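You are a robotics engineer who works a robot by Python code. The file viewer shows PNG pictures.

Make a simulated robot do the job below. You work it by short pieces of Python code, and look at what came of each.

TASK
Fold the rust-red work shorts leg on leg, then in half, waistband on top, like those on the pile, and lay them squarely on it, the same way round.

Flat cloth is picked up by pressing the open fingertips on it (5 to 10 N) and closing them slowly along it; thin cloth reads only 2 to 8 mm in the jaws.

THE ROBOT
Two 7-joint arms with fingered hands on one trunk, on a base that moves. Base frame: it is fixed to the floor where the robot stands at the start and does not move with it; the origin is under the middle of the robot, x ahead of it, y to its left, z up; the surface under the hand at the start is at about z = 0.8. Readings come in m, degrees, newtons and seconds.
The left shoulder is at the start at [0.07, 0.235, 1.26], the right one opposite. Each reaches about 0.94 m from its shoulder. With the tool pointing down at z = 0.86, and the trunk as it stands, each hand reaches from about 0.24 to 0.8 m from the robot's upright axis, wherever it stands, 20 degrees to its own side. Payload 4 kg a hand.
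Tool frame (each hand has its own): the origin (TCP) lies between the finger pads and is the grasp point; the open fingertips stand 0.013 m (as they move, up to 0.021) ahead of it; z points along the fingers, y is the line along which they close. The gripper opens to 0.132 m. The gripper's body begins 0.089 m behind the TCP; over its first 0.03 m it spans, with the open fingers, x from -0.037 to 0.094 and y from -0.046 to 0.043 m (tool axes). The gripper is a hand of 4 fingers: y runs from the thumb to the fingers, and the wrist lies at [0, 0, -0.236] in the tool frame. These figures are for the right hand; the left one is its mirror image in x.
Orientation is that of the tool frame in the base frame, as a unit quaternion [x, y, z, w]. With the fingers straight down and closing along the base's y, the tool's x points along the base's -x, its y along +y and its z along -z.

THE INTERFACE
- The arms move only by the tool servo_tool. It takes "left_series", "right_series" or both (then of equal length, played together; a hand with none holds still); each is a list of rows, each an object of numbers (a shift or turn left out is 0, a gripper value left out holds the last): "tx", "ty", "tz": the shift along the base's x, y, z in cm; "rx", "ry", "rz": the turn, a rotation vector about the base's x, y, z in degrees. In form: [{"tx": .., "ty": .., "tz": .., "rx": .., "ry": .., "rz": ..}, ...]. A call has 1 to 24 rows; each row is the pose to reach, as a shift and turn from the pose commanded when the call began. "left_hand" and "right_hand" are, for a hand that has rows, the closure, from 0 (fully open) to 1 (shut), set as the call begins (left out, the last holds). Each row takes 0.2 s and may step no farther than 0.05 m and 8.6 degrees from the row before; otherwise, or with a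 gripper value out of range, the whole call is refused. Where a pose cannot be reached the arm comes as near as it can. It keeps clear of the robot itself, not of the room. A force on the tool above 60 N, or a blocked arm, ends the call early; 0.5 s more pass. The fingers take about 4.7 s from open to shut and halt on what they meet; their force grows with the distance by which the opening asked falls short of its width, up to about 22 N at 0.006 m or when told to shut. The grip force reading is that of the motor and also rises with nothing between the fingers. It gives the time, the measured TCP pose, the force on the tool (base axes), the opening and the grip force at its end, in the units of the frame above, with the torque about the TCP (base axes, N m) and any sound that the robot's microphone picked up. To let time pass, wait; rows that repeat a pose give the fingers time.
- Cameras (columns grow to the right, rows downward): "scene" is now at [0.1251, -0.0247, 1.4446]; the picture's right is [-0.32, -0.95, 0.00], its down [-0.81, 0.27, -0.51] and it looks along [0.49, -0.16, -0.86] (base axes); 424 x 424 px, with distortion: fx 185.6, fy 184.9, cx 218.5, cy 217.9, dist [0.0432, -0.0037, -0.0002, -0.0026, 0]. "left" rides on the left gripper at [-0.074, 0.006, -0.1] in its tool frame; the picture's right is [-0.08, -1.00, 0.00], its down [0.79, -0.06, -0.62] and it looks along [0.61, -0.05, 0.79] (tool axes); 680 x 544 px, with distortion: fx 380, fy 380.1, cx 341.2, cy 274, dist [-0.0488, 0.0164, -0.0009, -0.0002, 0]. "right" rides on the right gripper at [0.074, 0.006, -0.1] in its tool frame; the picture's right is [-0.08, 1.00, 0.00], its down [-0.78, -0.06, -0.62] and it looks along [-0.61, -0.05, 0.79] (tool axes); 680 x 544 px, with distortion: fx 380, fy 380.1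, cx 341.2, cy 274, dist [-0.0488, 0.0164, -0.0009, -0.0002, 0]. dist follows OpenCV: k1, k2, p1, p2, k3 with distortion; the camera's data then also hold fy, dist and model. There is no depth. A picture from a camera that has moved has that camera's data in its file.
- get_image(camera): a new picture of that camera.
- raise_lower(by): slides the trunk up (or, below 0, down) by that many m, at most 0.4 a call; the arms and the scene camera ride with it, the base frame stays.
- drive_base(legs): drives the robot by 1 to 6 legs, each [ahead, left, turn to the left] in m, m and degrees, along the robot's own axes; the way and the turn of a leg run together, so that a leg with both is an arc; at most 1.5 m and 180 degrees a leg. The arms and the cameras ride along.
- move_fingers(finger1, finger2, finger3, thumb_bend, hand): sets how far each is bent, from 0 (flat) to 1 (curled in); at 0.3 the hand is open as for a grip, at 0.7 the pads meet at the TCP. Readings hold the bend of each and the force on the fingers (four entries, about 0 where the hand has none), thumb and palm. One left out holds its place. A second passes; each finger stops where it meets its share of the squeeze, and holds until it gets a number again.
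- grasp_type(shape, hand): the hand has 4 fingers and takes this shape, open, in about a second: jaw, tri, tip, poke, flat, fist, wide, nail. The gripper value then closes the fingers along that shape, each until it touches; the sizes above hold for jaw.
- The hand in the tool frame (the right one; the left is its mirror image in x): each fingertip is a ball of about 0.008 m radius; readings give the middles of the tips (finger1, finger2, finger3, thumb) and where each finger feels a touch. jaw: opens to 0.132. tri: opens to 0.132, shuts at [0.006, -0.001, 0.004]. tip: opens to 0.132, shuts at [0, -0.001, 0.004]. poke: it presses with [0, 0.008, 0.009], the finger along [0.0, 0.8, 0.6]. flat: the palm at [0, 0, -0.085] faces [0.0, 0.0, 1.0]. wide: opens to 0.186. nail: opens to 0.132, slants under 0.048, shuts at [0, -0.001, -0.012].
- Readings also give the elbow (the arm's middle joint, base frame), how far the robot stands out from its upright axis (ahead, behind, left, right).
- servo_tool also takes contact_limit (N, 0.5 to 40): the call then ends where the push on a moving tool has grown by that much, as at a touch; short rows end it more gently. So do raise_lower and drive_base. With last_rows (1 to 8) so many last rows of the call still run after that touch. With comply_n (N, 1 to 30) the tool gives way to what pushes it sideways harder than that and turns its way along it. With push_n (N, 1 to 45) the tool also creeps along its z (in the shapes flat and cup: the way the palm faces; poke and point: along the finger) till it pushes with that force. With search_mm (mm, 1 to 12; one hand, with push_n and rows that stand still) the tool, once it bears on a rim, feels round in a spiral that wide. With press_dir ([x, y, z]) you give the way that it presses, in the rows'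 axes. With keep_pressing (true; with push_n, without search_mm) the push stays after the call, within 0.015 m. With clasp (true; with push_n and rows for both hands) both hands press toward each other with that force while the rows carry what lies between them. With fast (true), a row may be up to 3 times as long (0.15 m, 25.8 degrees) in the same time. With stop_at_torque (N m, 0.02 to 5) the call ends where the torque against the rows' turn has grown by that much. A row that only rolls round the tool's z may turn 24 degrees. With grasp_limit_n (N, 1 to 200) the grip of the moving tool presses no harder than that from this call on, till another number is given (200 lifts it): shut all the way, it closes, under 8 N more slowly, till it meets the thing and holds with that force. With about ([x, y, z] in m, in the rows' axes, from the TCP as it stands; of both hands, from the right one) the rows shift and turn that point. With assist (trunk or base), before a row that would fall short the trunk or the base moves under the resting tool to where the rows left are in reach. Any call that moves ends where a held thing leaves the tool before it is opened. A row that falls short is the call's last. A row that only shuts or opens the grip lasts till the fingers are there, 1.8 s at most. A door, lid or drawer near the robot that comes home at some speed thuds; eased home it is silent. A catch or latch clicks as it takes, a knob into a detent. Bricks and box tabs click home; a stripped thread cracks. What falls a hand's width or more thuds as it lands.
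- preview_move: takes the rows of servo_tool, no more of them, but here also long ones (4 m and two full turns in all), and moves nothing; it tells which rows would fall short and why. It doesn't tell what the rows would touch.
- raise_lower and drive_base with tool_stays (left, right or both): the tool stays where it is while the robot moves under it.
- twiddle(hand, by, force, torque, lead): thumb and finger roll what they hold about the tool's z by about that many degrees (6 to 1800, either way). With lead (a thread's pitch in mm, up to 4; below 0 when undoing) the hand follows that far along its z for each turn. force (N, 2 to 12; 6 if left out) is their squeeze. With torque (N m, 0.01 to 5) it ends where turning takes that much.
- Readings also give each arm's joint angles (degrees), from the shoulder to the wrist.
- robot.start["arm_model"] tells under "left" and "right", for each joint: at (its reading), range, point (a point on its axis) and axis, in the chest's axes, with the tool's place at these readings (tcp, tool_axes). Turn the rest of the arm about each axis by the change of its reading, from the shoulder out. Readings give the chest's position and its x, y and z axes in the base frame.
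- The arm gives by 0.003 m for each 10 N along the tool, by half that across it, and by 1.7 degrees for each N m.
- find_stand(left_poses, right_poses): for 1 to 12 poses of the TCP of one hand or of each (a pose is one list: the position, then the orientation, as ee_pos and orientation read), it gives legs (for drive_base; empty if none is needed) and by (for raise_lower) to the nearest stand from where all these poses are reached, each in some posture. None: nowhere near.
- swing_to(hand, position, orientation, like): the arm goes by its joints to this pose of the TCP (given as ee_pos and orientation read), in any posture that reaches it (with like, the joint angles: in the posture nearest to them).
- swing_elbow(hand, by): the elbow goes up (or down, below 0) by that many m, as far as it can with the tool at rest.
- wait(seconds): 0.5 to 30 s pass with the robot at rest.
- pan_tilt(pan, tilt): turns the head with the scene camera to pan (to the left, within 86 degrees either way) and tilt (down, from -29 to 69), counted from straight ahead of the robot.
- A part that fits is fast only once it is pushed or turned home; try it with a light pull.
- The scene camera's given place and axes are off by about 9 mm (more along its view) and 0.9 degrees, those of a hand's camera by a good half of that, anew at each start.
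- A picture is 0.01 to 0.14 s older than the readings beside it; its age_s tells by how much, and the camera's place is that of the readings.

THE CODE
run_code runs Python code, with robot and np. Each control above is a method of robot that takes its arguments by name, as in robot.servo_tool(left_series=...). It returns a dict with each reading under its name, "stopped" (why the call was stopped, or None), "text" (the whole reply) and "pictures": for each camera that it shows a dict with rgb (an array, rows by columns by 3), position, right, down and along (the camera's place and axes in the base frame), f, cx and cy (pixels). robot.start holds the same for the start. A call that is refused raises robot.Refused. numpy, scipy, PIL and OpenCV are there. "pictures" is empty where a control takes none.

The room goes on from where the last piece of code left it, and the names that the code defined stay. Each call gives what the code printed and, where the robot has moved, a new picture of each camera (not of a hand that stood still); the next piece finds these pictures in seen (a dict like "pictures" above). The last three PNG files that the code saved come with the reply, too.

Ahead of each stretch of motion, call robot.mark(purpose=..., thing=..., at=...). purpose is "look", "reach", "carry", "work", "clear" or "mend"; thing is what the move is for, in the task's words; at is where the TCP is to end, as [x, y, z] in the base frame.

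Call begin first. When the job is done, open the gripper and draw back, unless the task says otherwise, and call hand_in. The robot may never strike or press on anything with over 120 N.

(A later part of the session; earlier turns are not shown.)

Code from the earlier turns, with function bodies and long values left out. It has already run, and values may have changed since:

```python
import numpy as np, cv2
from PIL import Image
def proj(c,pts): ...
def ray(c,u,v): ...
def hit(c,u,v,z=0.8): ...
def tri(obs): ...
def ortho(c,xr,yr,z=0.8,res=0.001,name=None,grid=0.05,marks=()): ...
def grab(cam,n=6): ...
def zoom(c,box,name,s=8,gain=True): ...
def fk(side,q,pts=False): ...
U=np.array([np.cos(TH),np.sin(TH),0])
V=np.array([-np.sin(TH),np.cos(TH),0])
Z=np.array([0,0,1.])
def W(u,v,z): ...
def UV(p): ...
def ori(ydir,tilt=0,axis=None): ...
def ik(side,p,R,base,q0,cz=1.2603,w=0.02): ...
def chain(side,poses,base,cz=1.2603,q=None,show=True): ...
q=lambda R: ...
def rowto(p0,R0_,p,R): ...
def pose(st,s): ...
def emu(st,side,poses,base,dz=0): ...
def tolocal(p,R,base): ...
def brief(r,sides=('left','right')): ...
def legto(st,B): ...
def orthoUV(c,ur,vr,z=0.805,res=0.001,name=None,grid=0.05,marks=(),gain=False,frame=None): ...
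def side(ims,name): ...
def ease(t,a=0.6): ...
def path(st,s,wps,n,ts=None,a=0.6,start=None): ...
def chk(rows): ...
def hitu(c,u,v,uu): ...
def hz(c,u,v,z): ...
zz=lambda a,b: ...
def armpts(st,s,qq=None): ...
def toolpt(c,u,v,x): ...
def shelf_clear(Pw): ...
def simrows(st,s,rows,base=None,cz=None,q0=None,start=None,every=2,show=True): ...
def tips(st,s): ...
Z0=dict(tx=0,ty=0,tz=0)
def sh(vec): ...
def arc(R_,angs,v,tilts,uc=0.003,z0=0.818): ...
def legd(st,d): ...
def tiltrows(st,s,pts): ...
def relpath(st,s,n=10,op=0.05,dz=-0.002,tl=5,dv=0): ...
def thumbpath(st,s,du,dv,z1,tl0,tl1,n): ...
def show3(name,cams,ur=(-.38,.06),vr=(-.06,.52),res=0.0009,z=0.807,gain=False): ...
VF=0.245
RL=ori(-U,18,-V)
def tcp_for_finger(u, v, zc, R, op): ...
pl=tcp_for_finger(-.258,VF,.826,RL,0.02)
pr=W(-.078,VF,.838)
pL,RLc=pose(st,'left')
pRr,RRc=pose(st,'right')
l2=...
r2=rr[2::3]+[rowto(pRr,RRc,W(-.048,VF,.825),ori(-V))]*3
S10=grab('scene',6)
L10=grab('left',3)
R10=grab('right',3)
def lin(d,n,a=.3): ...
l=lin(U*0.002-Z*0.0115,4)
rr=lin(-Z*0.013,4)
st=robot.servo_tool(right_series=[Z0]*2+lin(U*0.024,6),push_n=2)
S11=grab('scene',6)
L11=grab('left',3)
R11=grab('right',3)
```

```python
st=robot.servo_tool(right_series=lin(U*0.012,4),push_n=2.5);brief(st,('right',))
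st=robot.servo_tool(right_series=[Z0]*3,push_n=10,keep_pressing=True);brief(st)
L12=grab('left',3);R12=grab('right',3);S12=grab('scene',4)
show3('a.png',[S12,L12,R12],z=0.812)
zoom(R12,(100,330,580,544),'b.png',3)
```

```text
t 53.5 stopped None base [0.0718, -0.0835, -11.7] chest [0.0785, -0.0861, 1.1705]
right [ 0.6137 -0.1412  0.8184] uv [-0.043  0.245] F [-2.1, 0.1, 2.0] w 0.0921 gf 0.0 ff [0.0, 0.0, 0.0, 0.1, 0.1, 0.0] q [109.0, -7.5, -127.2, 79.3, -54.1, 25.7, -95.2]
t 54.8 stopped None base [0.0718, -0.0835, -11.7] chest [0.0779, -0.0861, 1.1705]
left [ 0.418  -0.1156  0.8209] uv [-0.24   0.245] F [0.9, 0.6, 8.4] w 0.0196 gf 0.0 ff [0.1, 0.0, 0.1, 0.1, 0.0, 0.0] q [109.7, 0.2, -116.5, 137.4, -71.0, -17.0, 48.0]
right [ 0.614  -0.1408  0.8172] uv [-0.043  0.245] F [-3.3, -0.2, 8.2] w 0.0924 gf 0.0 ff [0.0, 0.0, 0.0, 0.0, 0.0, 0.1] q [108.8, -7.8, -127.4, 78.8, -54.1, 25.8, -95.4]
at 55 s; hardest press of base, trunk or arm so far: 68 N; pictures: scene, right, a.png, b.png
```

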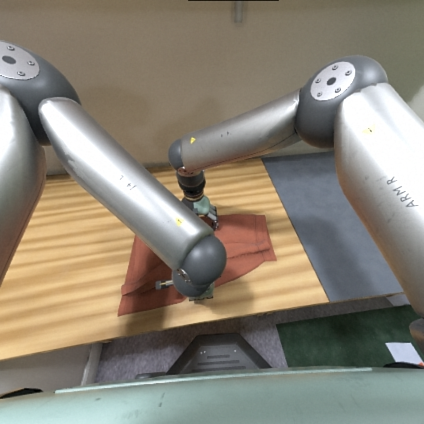

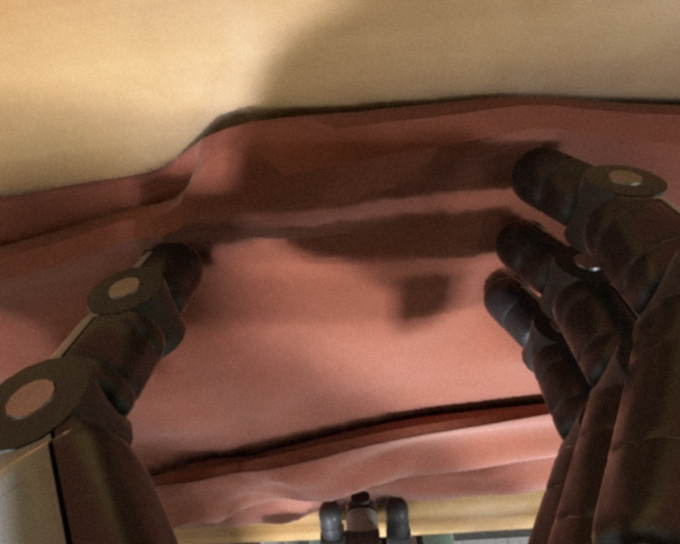

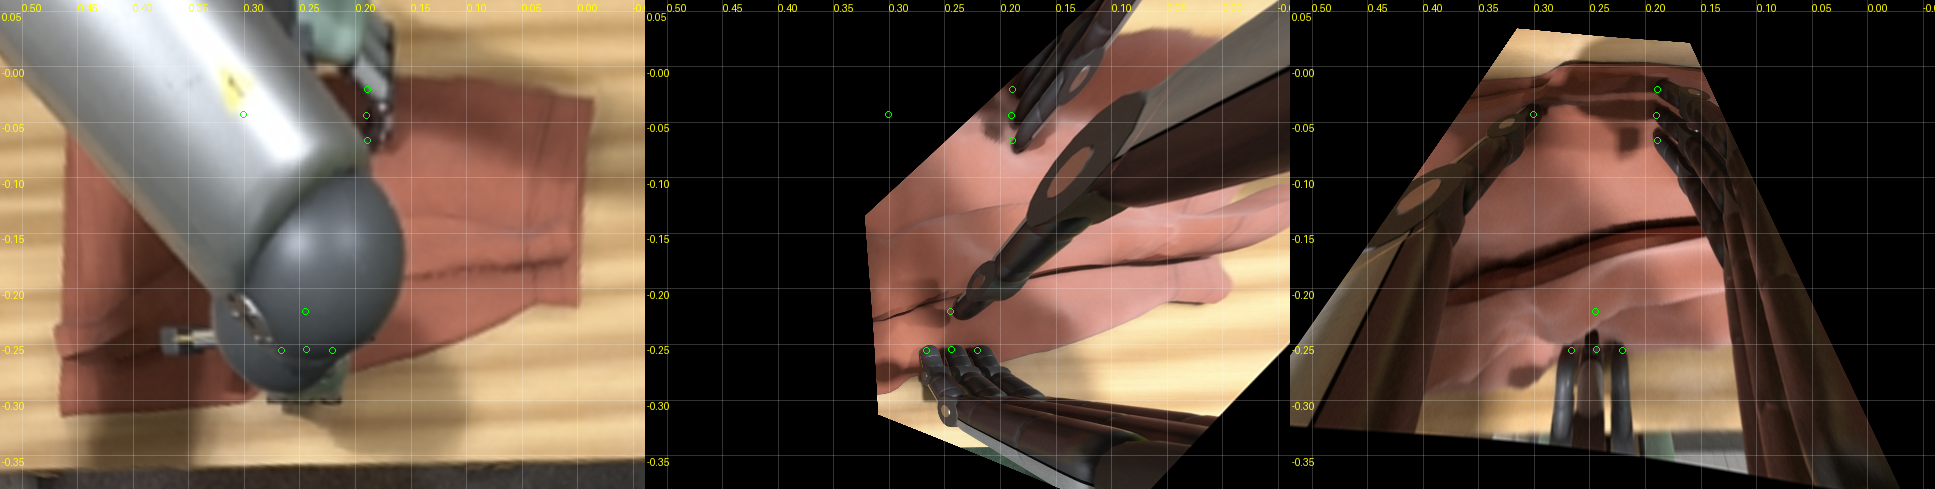

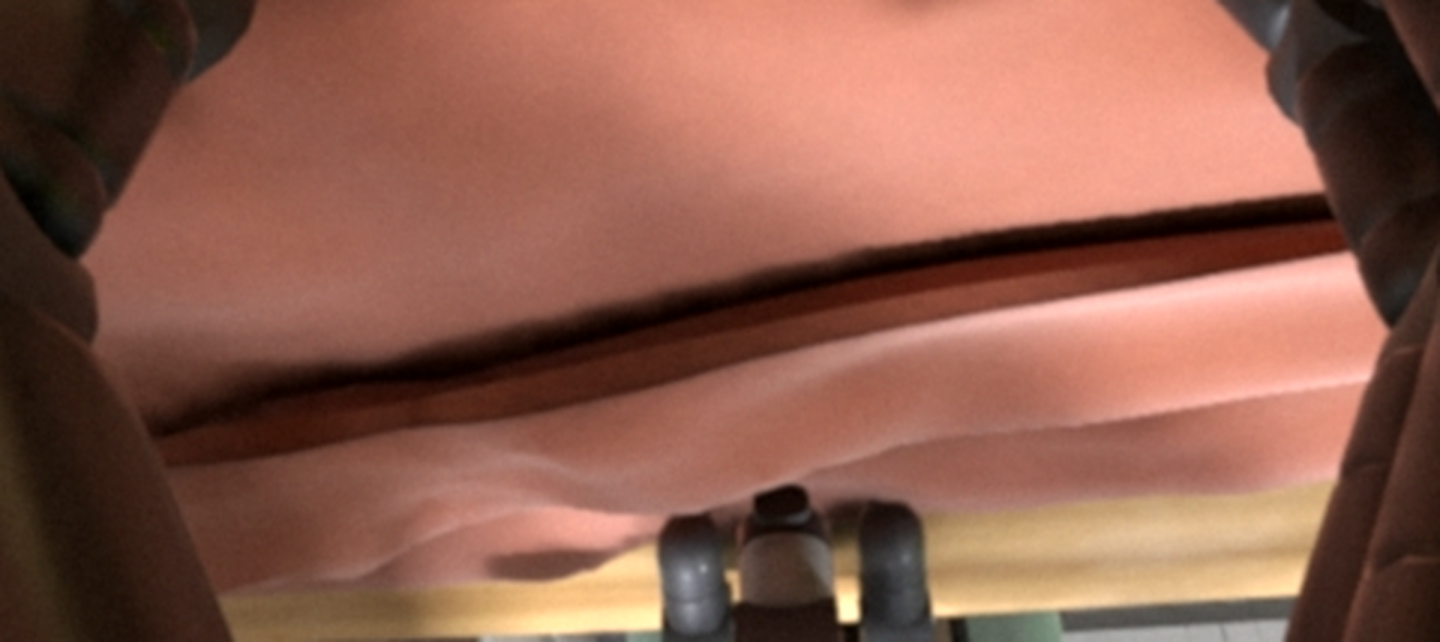

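```python
pa=tcp_for_finger(-.245,VF,.838,RL,.02);pb=tcp_for_finger(-.175,VF,.840,RL,.02);pc=tcp_for_finger(-.162,VF,.818,RL,.02)
l=path(st,'left',[(pa,RL),(pb,RL),(pc,RL)],11,ts=[0,.27,.68,1],a=.4)
print(chk(l));pv=robot.preview_move(left_series=l)['text'];print(pv)
if pv.startswith('every'):
    robot.mark(purpose='mend',thing='turned-back edge of the top leg of the shorts',at=[float(x) for x in tcp_for_finger(-.27,VF,.815,RL,.02)])
    st=robot.servo_tool(left_series=l);brief(st)
    st=robot.servo_tool(left_series=[Z0]+lin(-U*0.085,12),push_n=1.5,press_dir=[0,0,-1]);brief(st)
    L13=grab('left',3);R13=grab('right',3);S13=grab('scene',4)
    show3('a.png',[S13,L13,R13],z=0.81)
    zoom(R13,(100,330,580,544),'b.png',3)
    print(np.round(tips(st,'left'),4))
```

```text
(np.float64(2.43), np.float64(0.11))
every row is in reach
left fingertips at the last pose, as now bent (base frame): [[0.5, -0.102, 0.816], [0.497, -0.125, 0.816], [0.494, -0.148, 0.816], [0.531, -0.129, 0.829]]
t 57.5 stopped None base [0.0719, -0.0835, -11.7] chest [0.0784, -0.0861, 1.1703]
left [ 0.511  -0.1271  0.8271] uv [-0.147  0.245] F [-0.4, 0.3, 1.6] w 0.0206 gf 0.1 ff [0.0, 0.0, 0.0, 0.1, 0.0, 0.0] q [111.3, 9.5, -120.2, 125.5, -64.8, -13.8, 26.3]
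right [ 0.614  -0.1409  0.8171] uv [-0.043  0.245] F [-3.3, -0.9, 9.5] w 0.0923 gf 0.1 ff [0.1, 0.1, 0.1, 0.1, 0.0, 0.0] q [108.9, -7.9, -127.4, 78.9, -54.3, 25.6, -95.3]
t 60.6 stopped None base [0.0718, -0.0834, -11.7] chest [0.0778, -0.0862, 1.1703]
left [ 0.427  -0.1167  0.824 ] uv [-0.231  0.245] F [0.5, -0.1, -0.3] w 0.0197 gf 0.1 ff [0.0, 0.1, 0.0, 0.1, 0.1, 0.1] q [110.5, 1.0, -116.8, 136.8, -70.4, -16.8, 46.5]
right [ 0.6143 -0.1408  0.8171] uv [-0.043  0.245] F [-4.3, -0.2, 11.5] w 0.0924 gf 0.0 ff [0.0, 0.0, 0.0, 0.1, 0.0, 0.0] q [108.8, -8.0, -127.5, 78.6, -54.3, 25.8, -95.4]
[[-0.2466  0.2673  0.8119]
 [-0.2463  0.2437  0.8128]
 [-0.2468  0.2213  0.8141]
 [-0.2112  0.2449  0.8277]]
at 61 s; hardest press of base, trunk or arm so far: 68 N; pictures: scene, left, a.png, b.png
```

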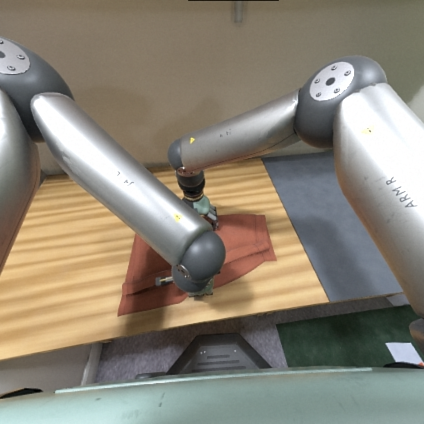

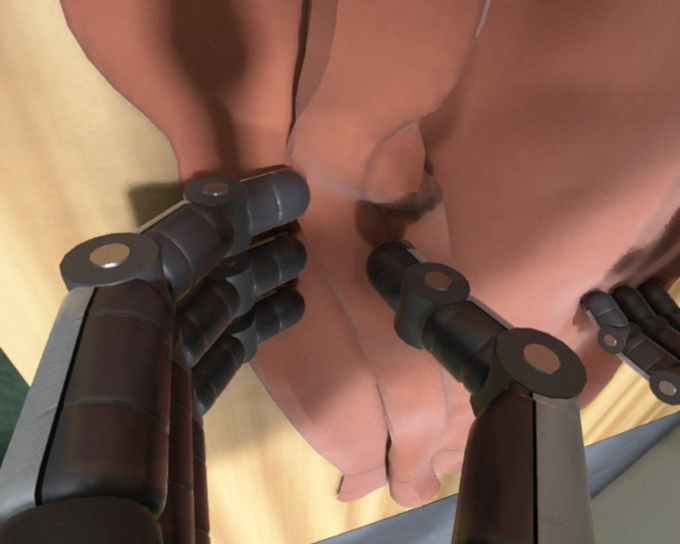

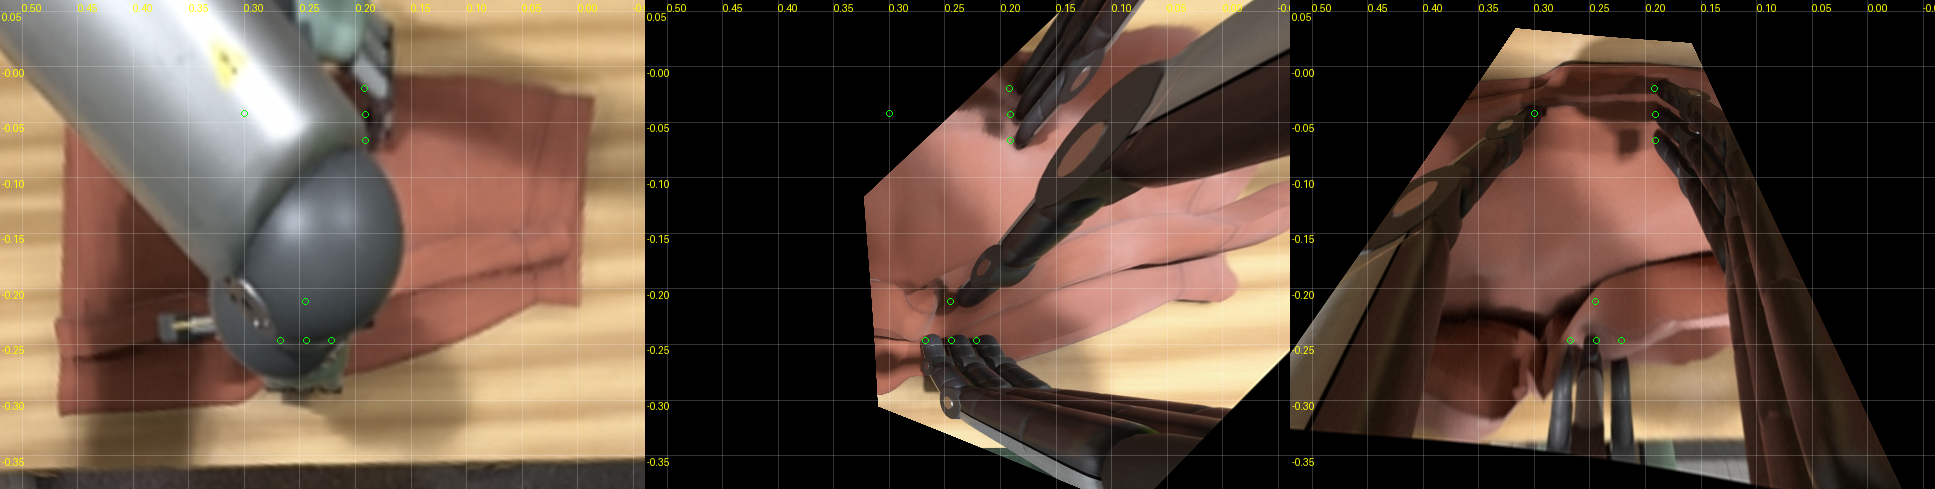

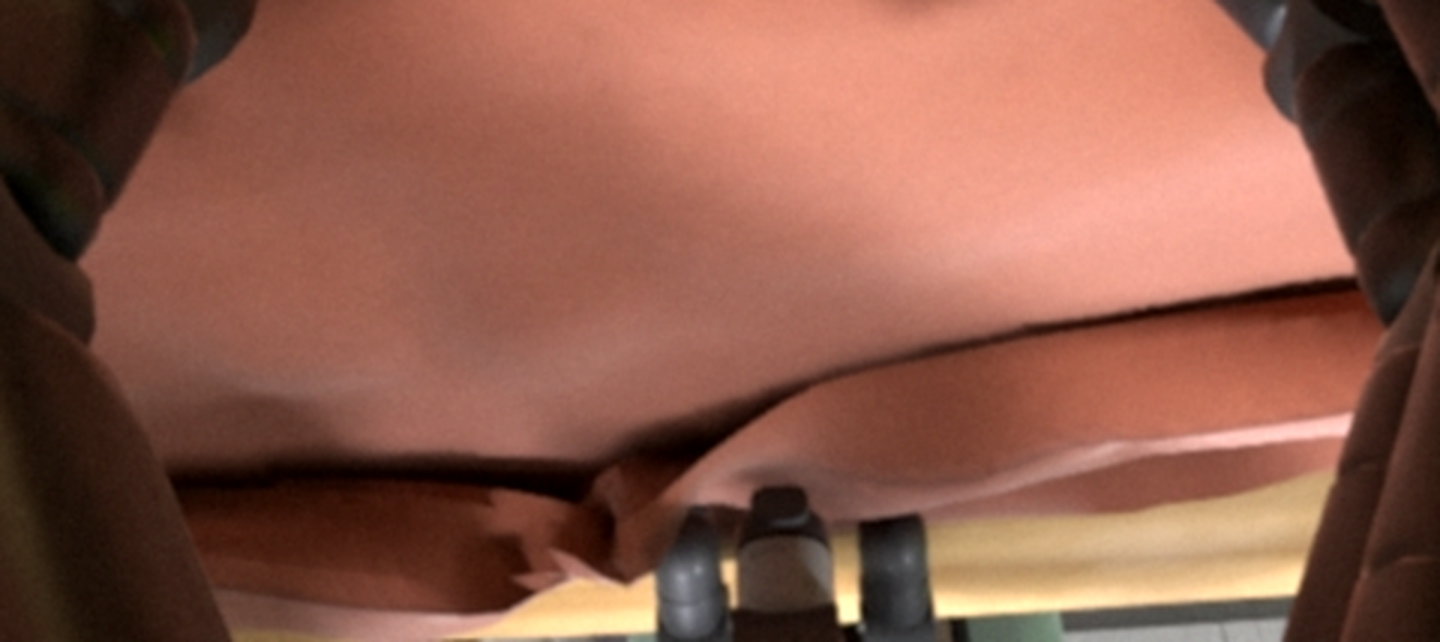

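```python
zoom(L13,(220,0,540,520),'a.png',3)
zoom(S13,(105,205,290,325),'b.png',7,gain=True)
```

```text
at 61 s; hardest press of base, trunk or arm so far: 68 N; pictures: a.png, b.png
```

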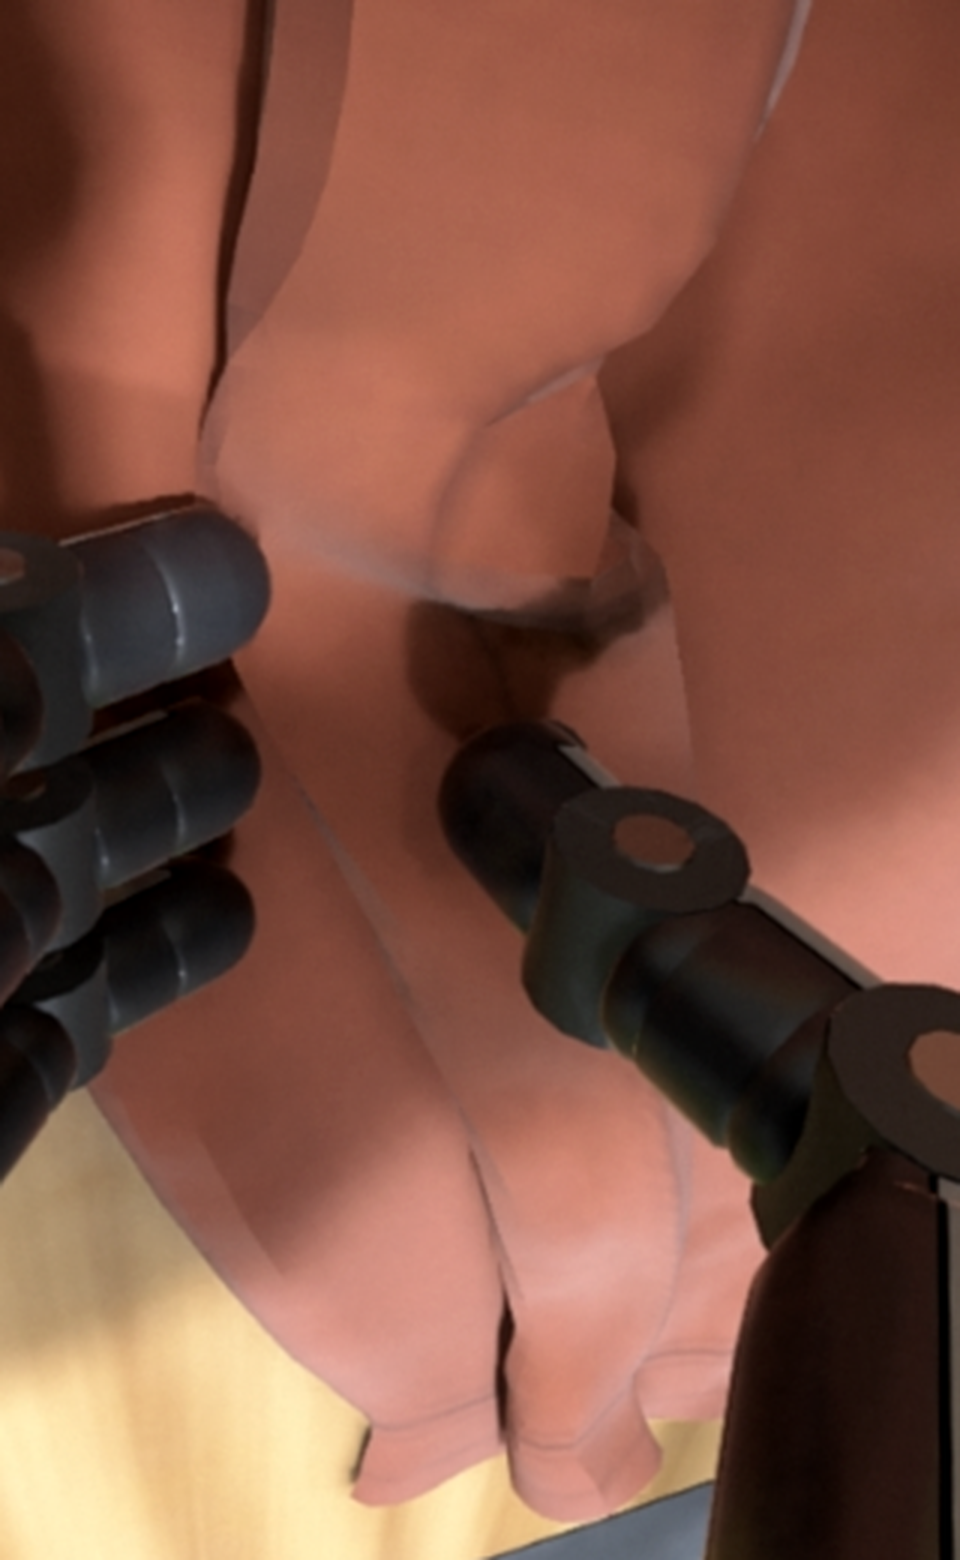

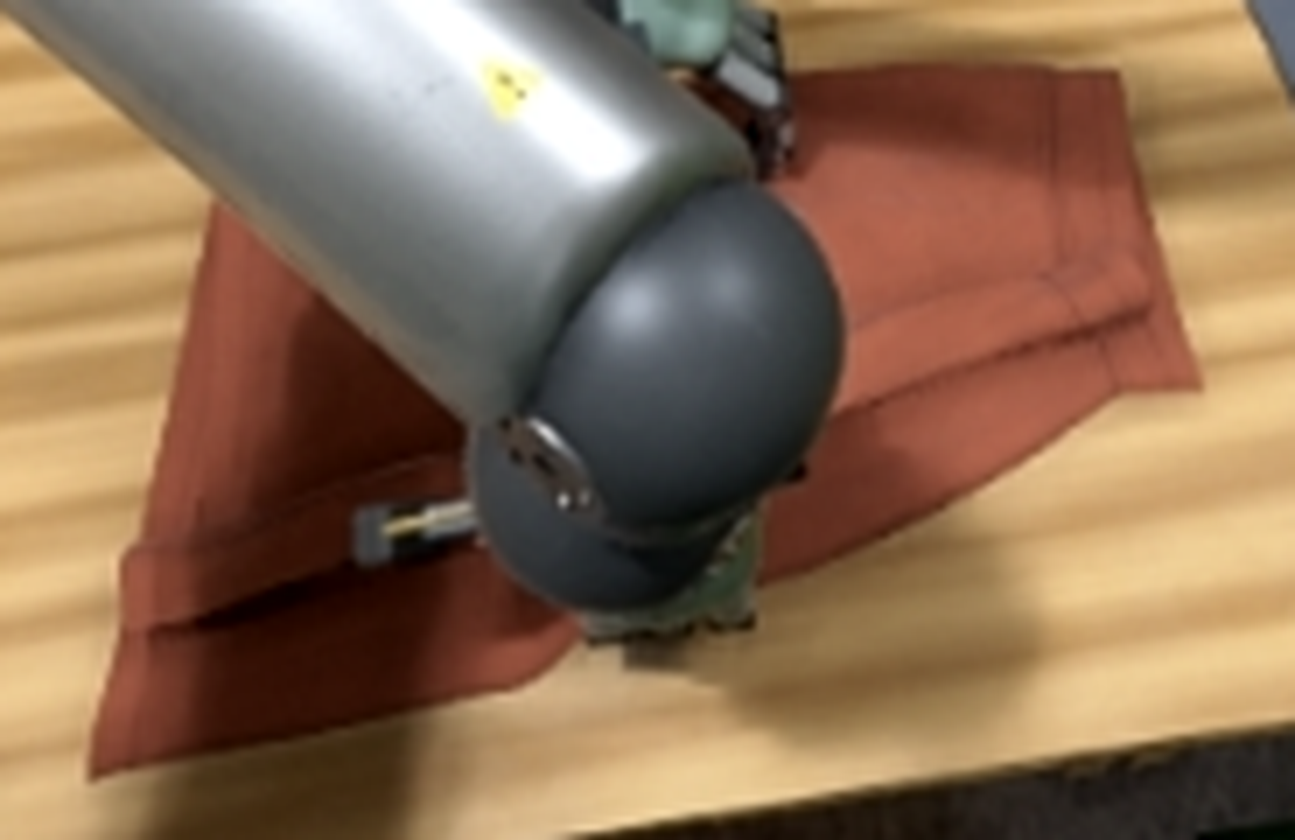

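```python
pa=tcp_for_finger(-.243,VF,.836,RL,.02);pb=tcp_for_finger(-.203,VF,.842,RL,.02);pc=tcp_for_finger(-.192,VF,.8175,RL,.02)
l=path(st,'left',[(pa,RL),(pb,RL),(pc,RL)],9,ts=[0,.3,.64,1],a=.4)
st=robot.servo_tool(left_series=l,contact_limit=5);brief(st)
L14=grab('left',2)
st=robot.servo_tool(left_series=[Z0]+lin(-U*0.088,12),push_n=2.5,press_dir=[0,0,-1]);brief(st)
L13=grab('left',3);R13=grab('right',3);S13=grab('scene',4)
show3('a.png',[S13,L13,R13],z=0.81)
zoom(R13,(100,330,580,544),'b.png',3)
zoom(S13,(105,205,290,325),'c.png',7,gain=True)
print(np.round(tips(st,'left'),4))
```

```text
t 65.0 stopped None base [0.0718, -0.0834, -11.7] chest [0.0781, -0.0859, 1.1702]
left [ 0.4813 -0.1227  0.828 ] uv [-0.177  0.246] F [0.3, -0.2, 0.7] w 0.02 gf 0.0 ff [0.0, 0.0, 0.0, 0.1, 0.0, 0.0] q [110.2, 7.8, -117.6, 129.5, -68.5, -14.4, 32.3]
right [ 0.6143 -0.1407  0.8171] uv [-0.043  0.245] F [-3.8, -0.3, 10.6] w 0.0928 gf 0.1 ff [0.1, 0.1, 0.0, 0.0, 0.0, 0.0] q [108.8, -8.0, -127.5, 78.6, -54.3, 25.9, -95.4]
t 68.1 stopped None base [0.0718, -0.0834, -11.7] chest [0.0779, -0.0863, 1.1702]
left [ 0.3942 -0.1114  0.821 ] uv [-0.265  0.246] F [0.4, 0.0, -0.8] w 0.0203 gf 0.0 ff [0.0, 0.1, 0.0, 0.0, 0.1, 0.1] q [108.6, -3.3, -114.6, 140.0, -74.0, -16.8, 54.7]
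right [ 0.6144 -0.1409  0.8171] uv [-0.042  0.245] F [-3.9, -0.7, 10.5] w 0.0923 gf 0.0 ff [0.1, 0.0, 0.1, 0.1, 0.0, 0.0] q [108.8, -7.9, -127.5, 78.6, -54.3, 25.9, -95.4]
[[-0.2804  0.2687  0.811 ]
 [-0.28    0.2455  0.8105]
 [-0.28    0.2226  0.8099]
 [-0.2444  0.2459  0.8246]]
at 68 s; hardest press of base, trunk or arm so far: 68 N; pictures: scene, left, a.png, b.png, c.png
```

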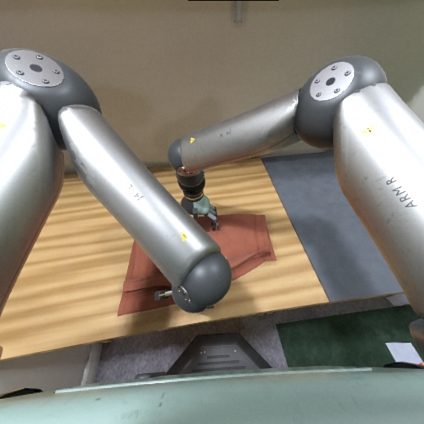

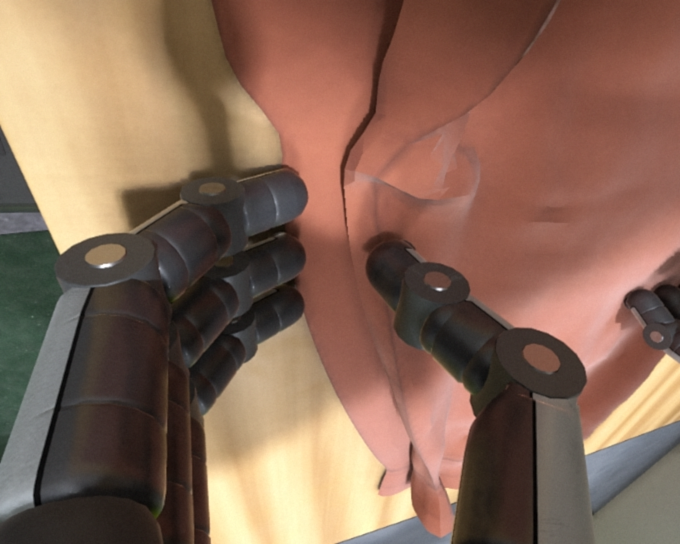

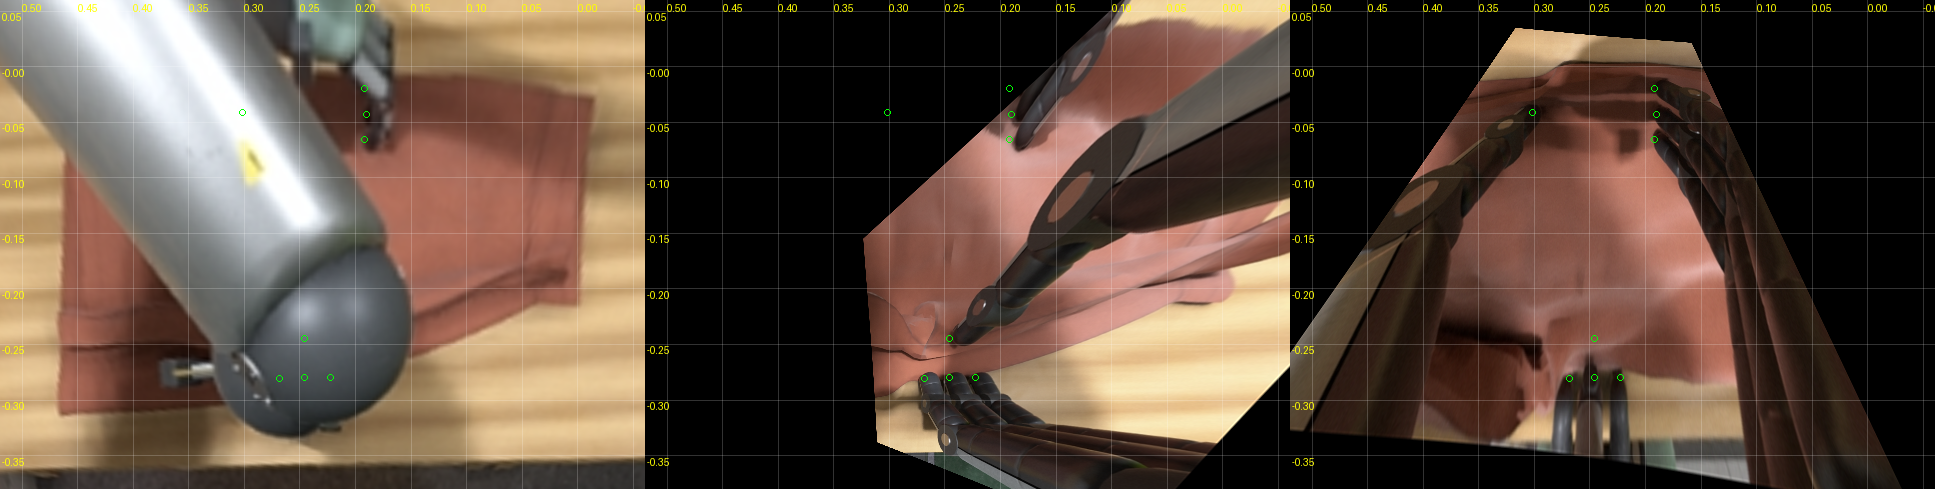

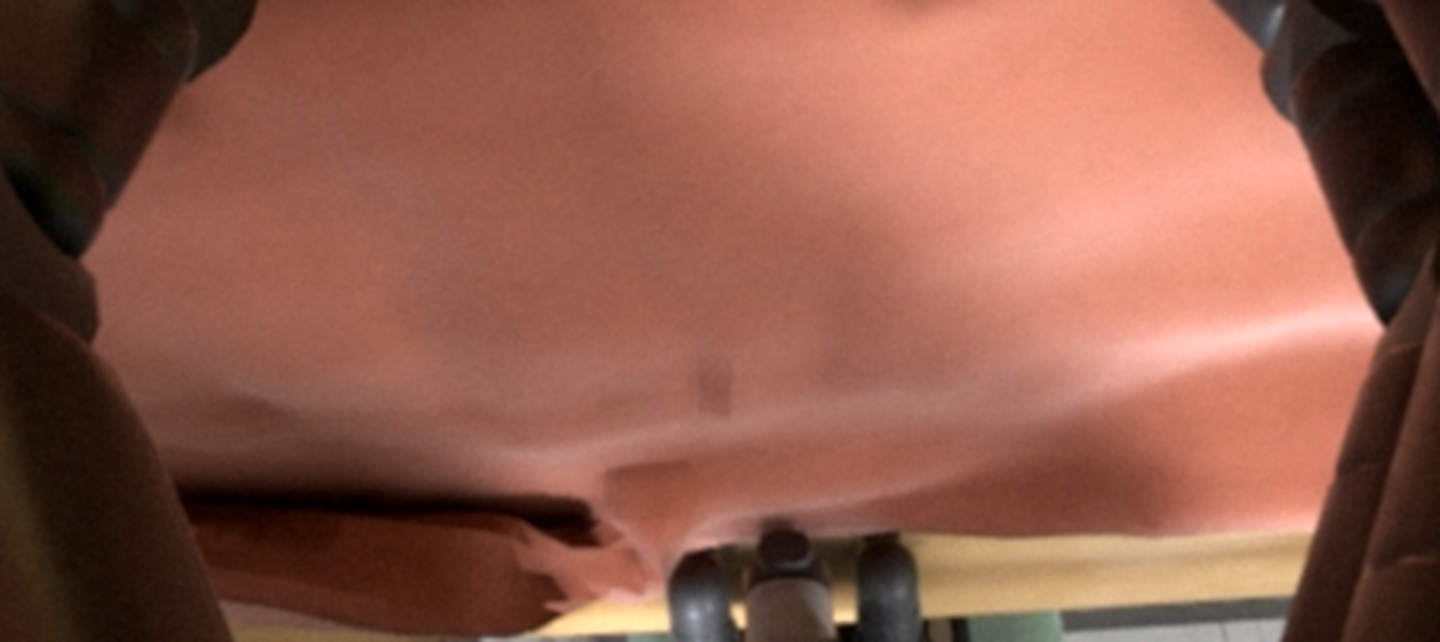

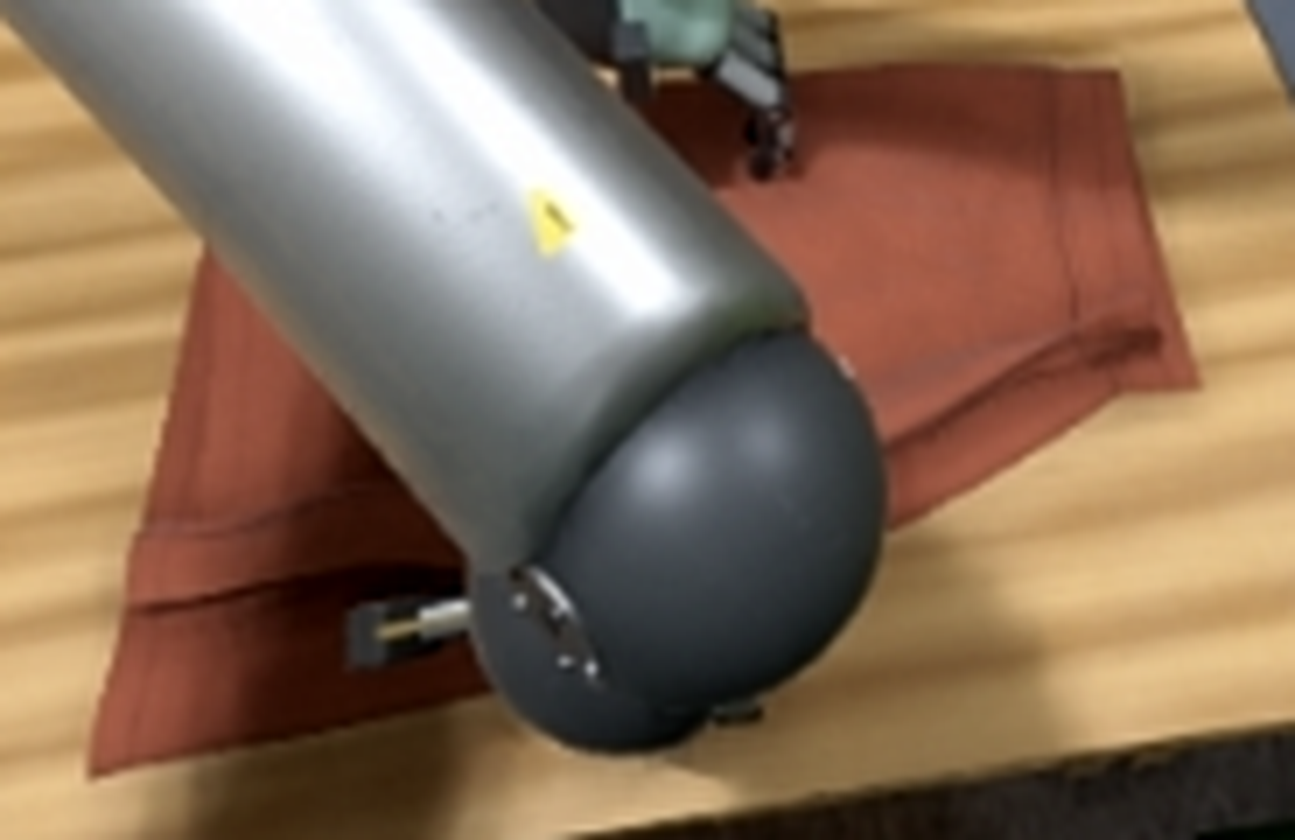

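```python
def tcp_for_thumb(u,v,zc,R,op):return W(u,v,zc)-R@np.array([0,-op/2-0.010,0.004])
Ra=ori(-U,13,-V);Rb=ori(-U,0,-V);Rc=ori(-U,-4,-V);Rd=ori(-U,-17,-V)
p0,_=pose(st,'left')
wp=[(p0+Z*0.028+U*0.01+V*0.004,Ra),(tcp_for_thumb(-.19,.325,.848,Rb,.02),Rb),(tcp_for_thumb(-.182,.345,.818,Rc,.02),Rc)]
l=path(st,'left',wp,12,ts=[0,.22,.72,1],a=.4)
start2=wp[-1]
def stroke(st,du,dv,tl0,tl1,n):
    p0,R0_=pose(st,'left');th=np.array(st['left_fingertips'][3]);t0=p0+R0_@th;out=[]
    for k in range(1,n+1):
        t=ease(k/n,0.3);R=ori(-U,-(tl0+(tl1-tl0)*t),-V)
        out.append((t0+U*du*t+V*dv*t-R@th,R))
    return tiltrows(st,'left',out)
pL,RLc=pose(st,'left')
test=l[1::2]+[rowto(pL,RLc,tcp_for_thumb(-.182-.125*t,.345+.02*t,.814,ori(-U,-4-13*t,-V),.02),ori(-U,-4-13*t,-V)) for t in (.25,.5,.75,1)]
print(chk(l));pv=robot.preview_move(left_series=test)['text'];print(pv)
simrows(st,'left',test,every=1);
```

```text
(np.float64(2.22), np.float64(2.65))
every row is in reach
left fingertips at the last pose, as now bent (base frame): [[0.334, 0.04, 0.824], [0.331, 0.018, 0.824], [0.328, -0.005, 0.823], [0.368, 0.013, 0.815]]
left 0 [-0.26   0.247  0.842] [ 118.   -1. -117.  140.  -63.  -10.   49.] e 0.000 elb [-0.19  0.4   1.32] w5 [-0.33  0.24  1.15] clear 0.158
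left 1 [-0.249  0.255  0.85 ] [ 118.    7. -117.  139.  -62.   -6.   41.] e 0.000 elb [-0.18  0.45  1.32] w5 [-0.3   0.25  1.16] clear 0.153
left 2 [-0.228  0.289  0.851] [ 116.   18. -118.  137.  -62.   -1.   27.] e 0.000 elb [-0.18  0.52  1.31] w5 [-0.26  0.29  1.16] clear 0.157
left 3 [-0.211  0.323  0.852] [ 114.   28. -119.  134.  -63.    4.   16.] e 0.000 elb [-0.19  0.58  1.29] w5 [-0.22  0.32  1.17] clear 0.172
left 4 [-0.204  0.338  0.841] [ 112.   31. -120.  131.  -64.    5.   10.] e 0.000 elb [-0.19  0.59  1.27] w5 [-0.2   0.34  1.16] clear 0.181
left 5 [-0.202  0.345  0.823] [ 109.   32. -120.  129.  -64.    5.    6.] e 0.000 elb [-0.19  0.6   1.26] w5 [-0.19  0.35  1.14] clear 0.188
left 6 [-0.233  0.35   0.82 ] [ 108.   34. -120.  132.  -64.    6.    8.] e 0.000 elb [-0.19  0.61  1.25] w5 [-0.2   0.35  1.13] clear 0.192
left 7 [-0.263  0.355  0.822] [ 108.   35. -120.  135.  -64.    7.   10.] e 0.000 elb [-0.19  0.61  1.25] w5 [-0.22  0.36  1.13] clear 0.196
left 8 [-0.294  0.36   0.823] [ 107.   36. -119.  139.  -64.    8.   13.] e 0.000 elb [-0.2   0.62  1.24] w5 [-0.23  0.36  1.13] clear 0.200
left 9 [-0.325  0.365  0.824] [ 105.   37. -119.  142.  -64.    9.   15.] e 0.000 elb [-0.2   0.62  1.24] w5 [-0.25  0.37  1.13] clear 0.205
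at 68 s; hardest press of base, trunk or arm so far: 68 N; pictures: scene
```

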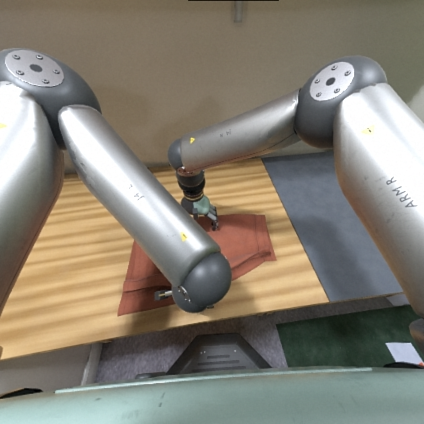

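```python
robot.mark(purpose='mend',thing='turned-back edge along the top leg of the shorts',at=[float(x) for x in W(-.32,.36,.824)])
st=robot.servo_tool(left_series=l);brief(st)
L14=grab('left',2);zoom(L14,(150,0,600,520),'b.png',2)
st=robot.servo_tool(left_series=stroke(st,-.122,.018,4,17,16),push_n=2,press_dir=[0,0,-1]);brief(st)
L13=grab('left',3);R13=grab('right',3);S13=grab('scene',4)
show3('a.png',[S13,L13,R13],z=0.81)
zoom(S13,(105,205,290,325),'c.png',7,gain=True)
print(np.round(tips(st,'left'),4))
```

```text
t 71.0 stopped None base [0.0719, -0.0835, -11.7] chest [0.0786, -0.0852, 1.1695]
left [ 0.4698 -0.0207  0.8236] uv [-0.202  0.345] F [-0.1, -0.7, 0.8] w 0.0203 gf 0.0 ff [0.0, 0.1, 0.0, 0.0, 0.0, 0.1] q [110.3, 32.7, -121.1, 129.8, -63.4, 4.6, 6.9]
right [ 0.6144 -0.1407  0.8174] uv [-0.042  0.245] F [-2.1, -0.9, 8.8] w 0.0925 gf 0.2 ff [0.0, 0.1, 0.0, 0.0, 0.1, 0.0] q [109.0, -7.7, -127.3, 79.0, -54.3, 25.6, -95.3]
t 74.7 stopped None base [0.0719, -0.0835, -11.7] chest [0.079, -0.0853, 1.1695]
left [0.3578 0.009  0.8247] uv [-0.316  0.36 ] F [10.8, -10.0, 0.8] w 0.0206 gf 0.1 ff [0.0, 0.0, 0.0, 0.1, 0.0, 0.1] q [106.7, 36.3, -119.1, 141.8, -63.0, 9.2, 15.2]
right [ 0.6118 -0.1379  0.8166] uv [-0.045  0.248] F [-8.4, 6.5, 10.3] w 0.0904 gf 0.1 ff [0.1, 0.1, 0.0, 0.1, 0.1, 0.1] q [109.0, -8.4, -127.2, 79.0, -54.7, 25.7, -94.6]
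[[-0.3352  0.3833  0.8248]
 [-0.3351  0.3601  0.8246]
 [-0.3362  0.3363  0.8248]
 [-0.2958  0.3601  0.8146]]
at 75 s; hardest press of base, trunk or arm so far: 68 N; pictures: scene, right, left, b.png, a.png, c.png
```

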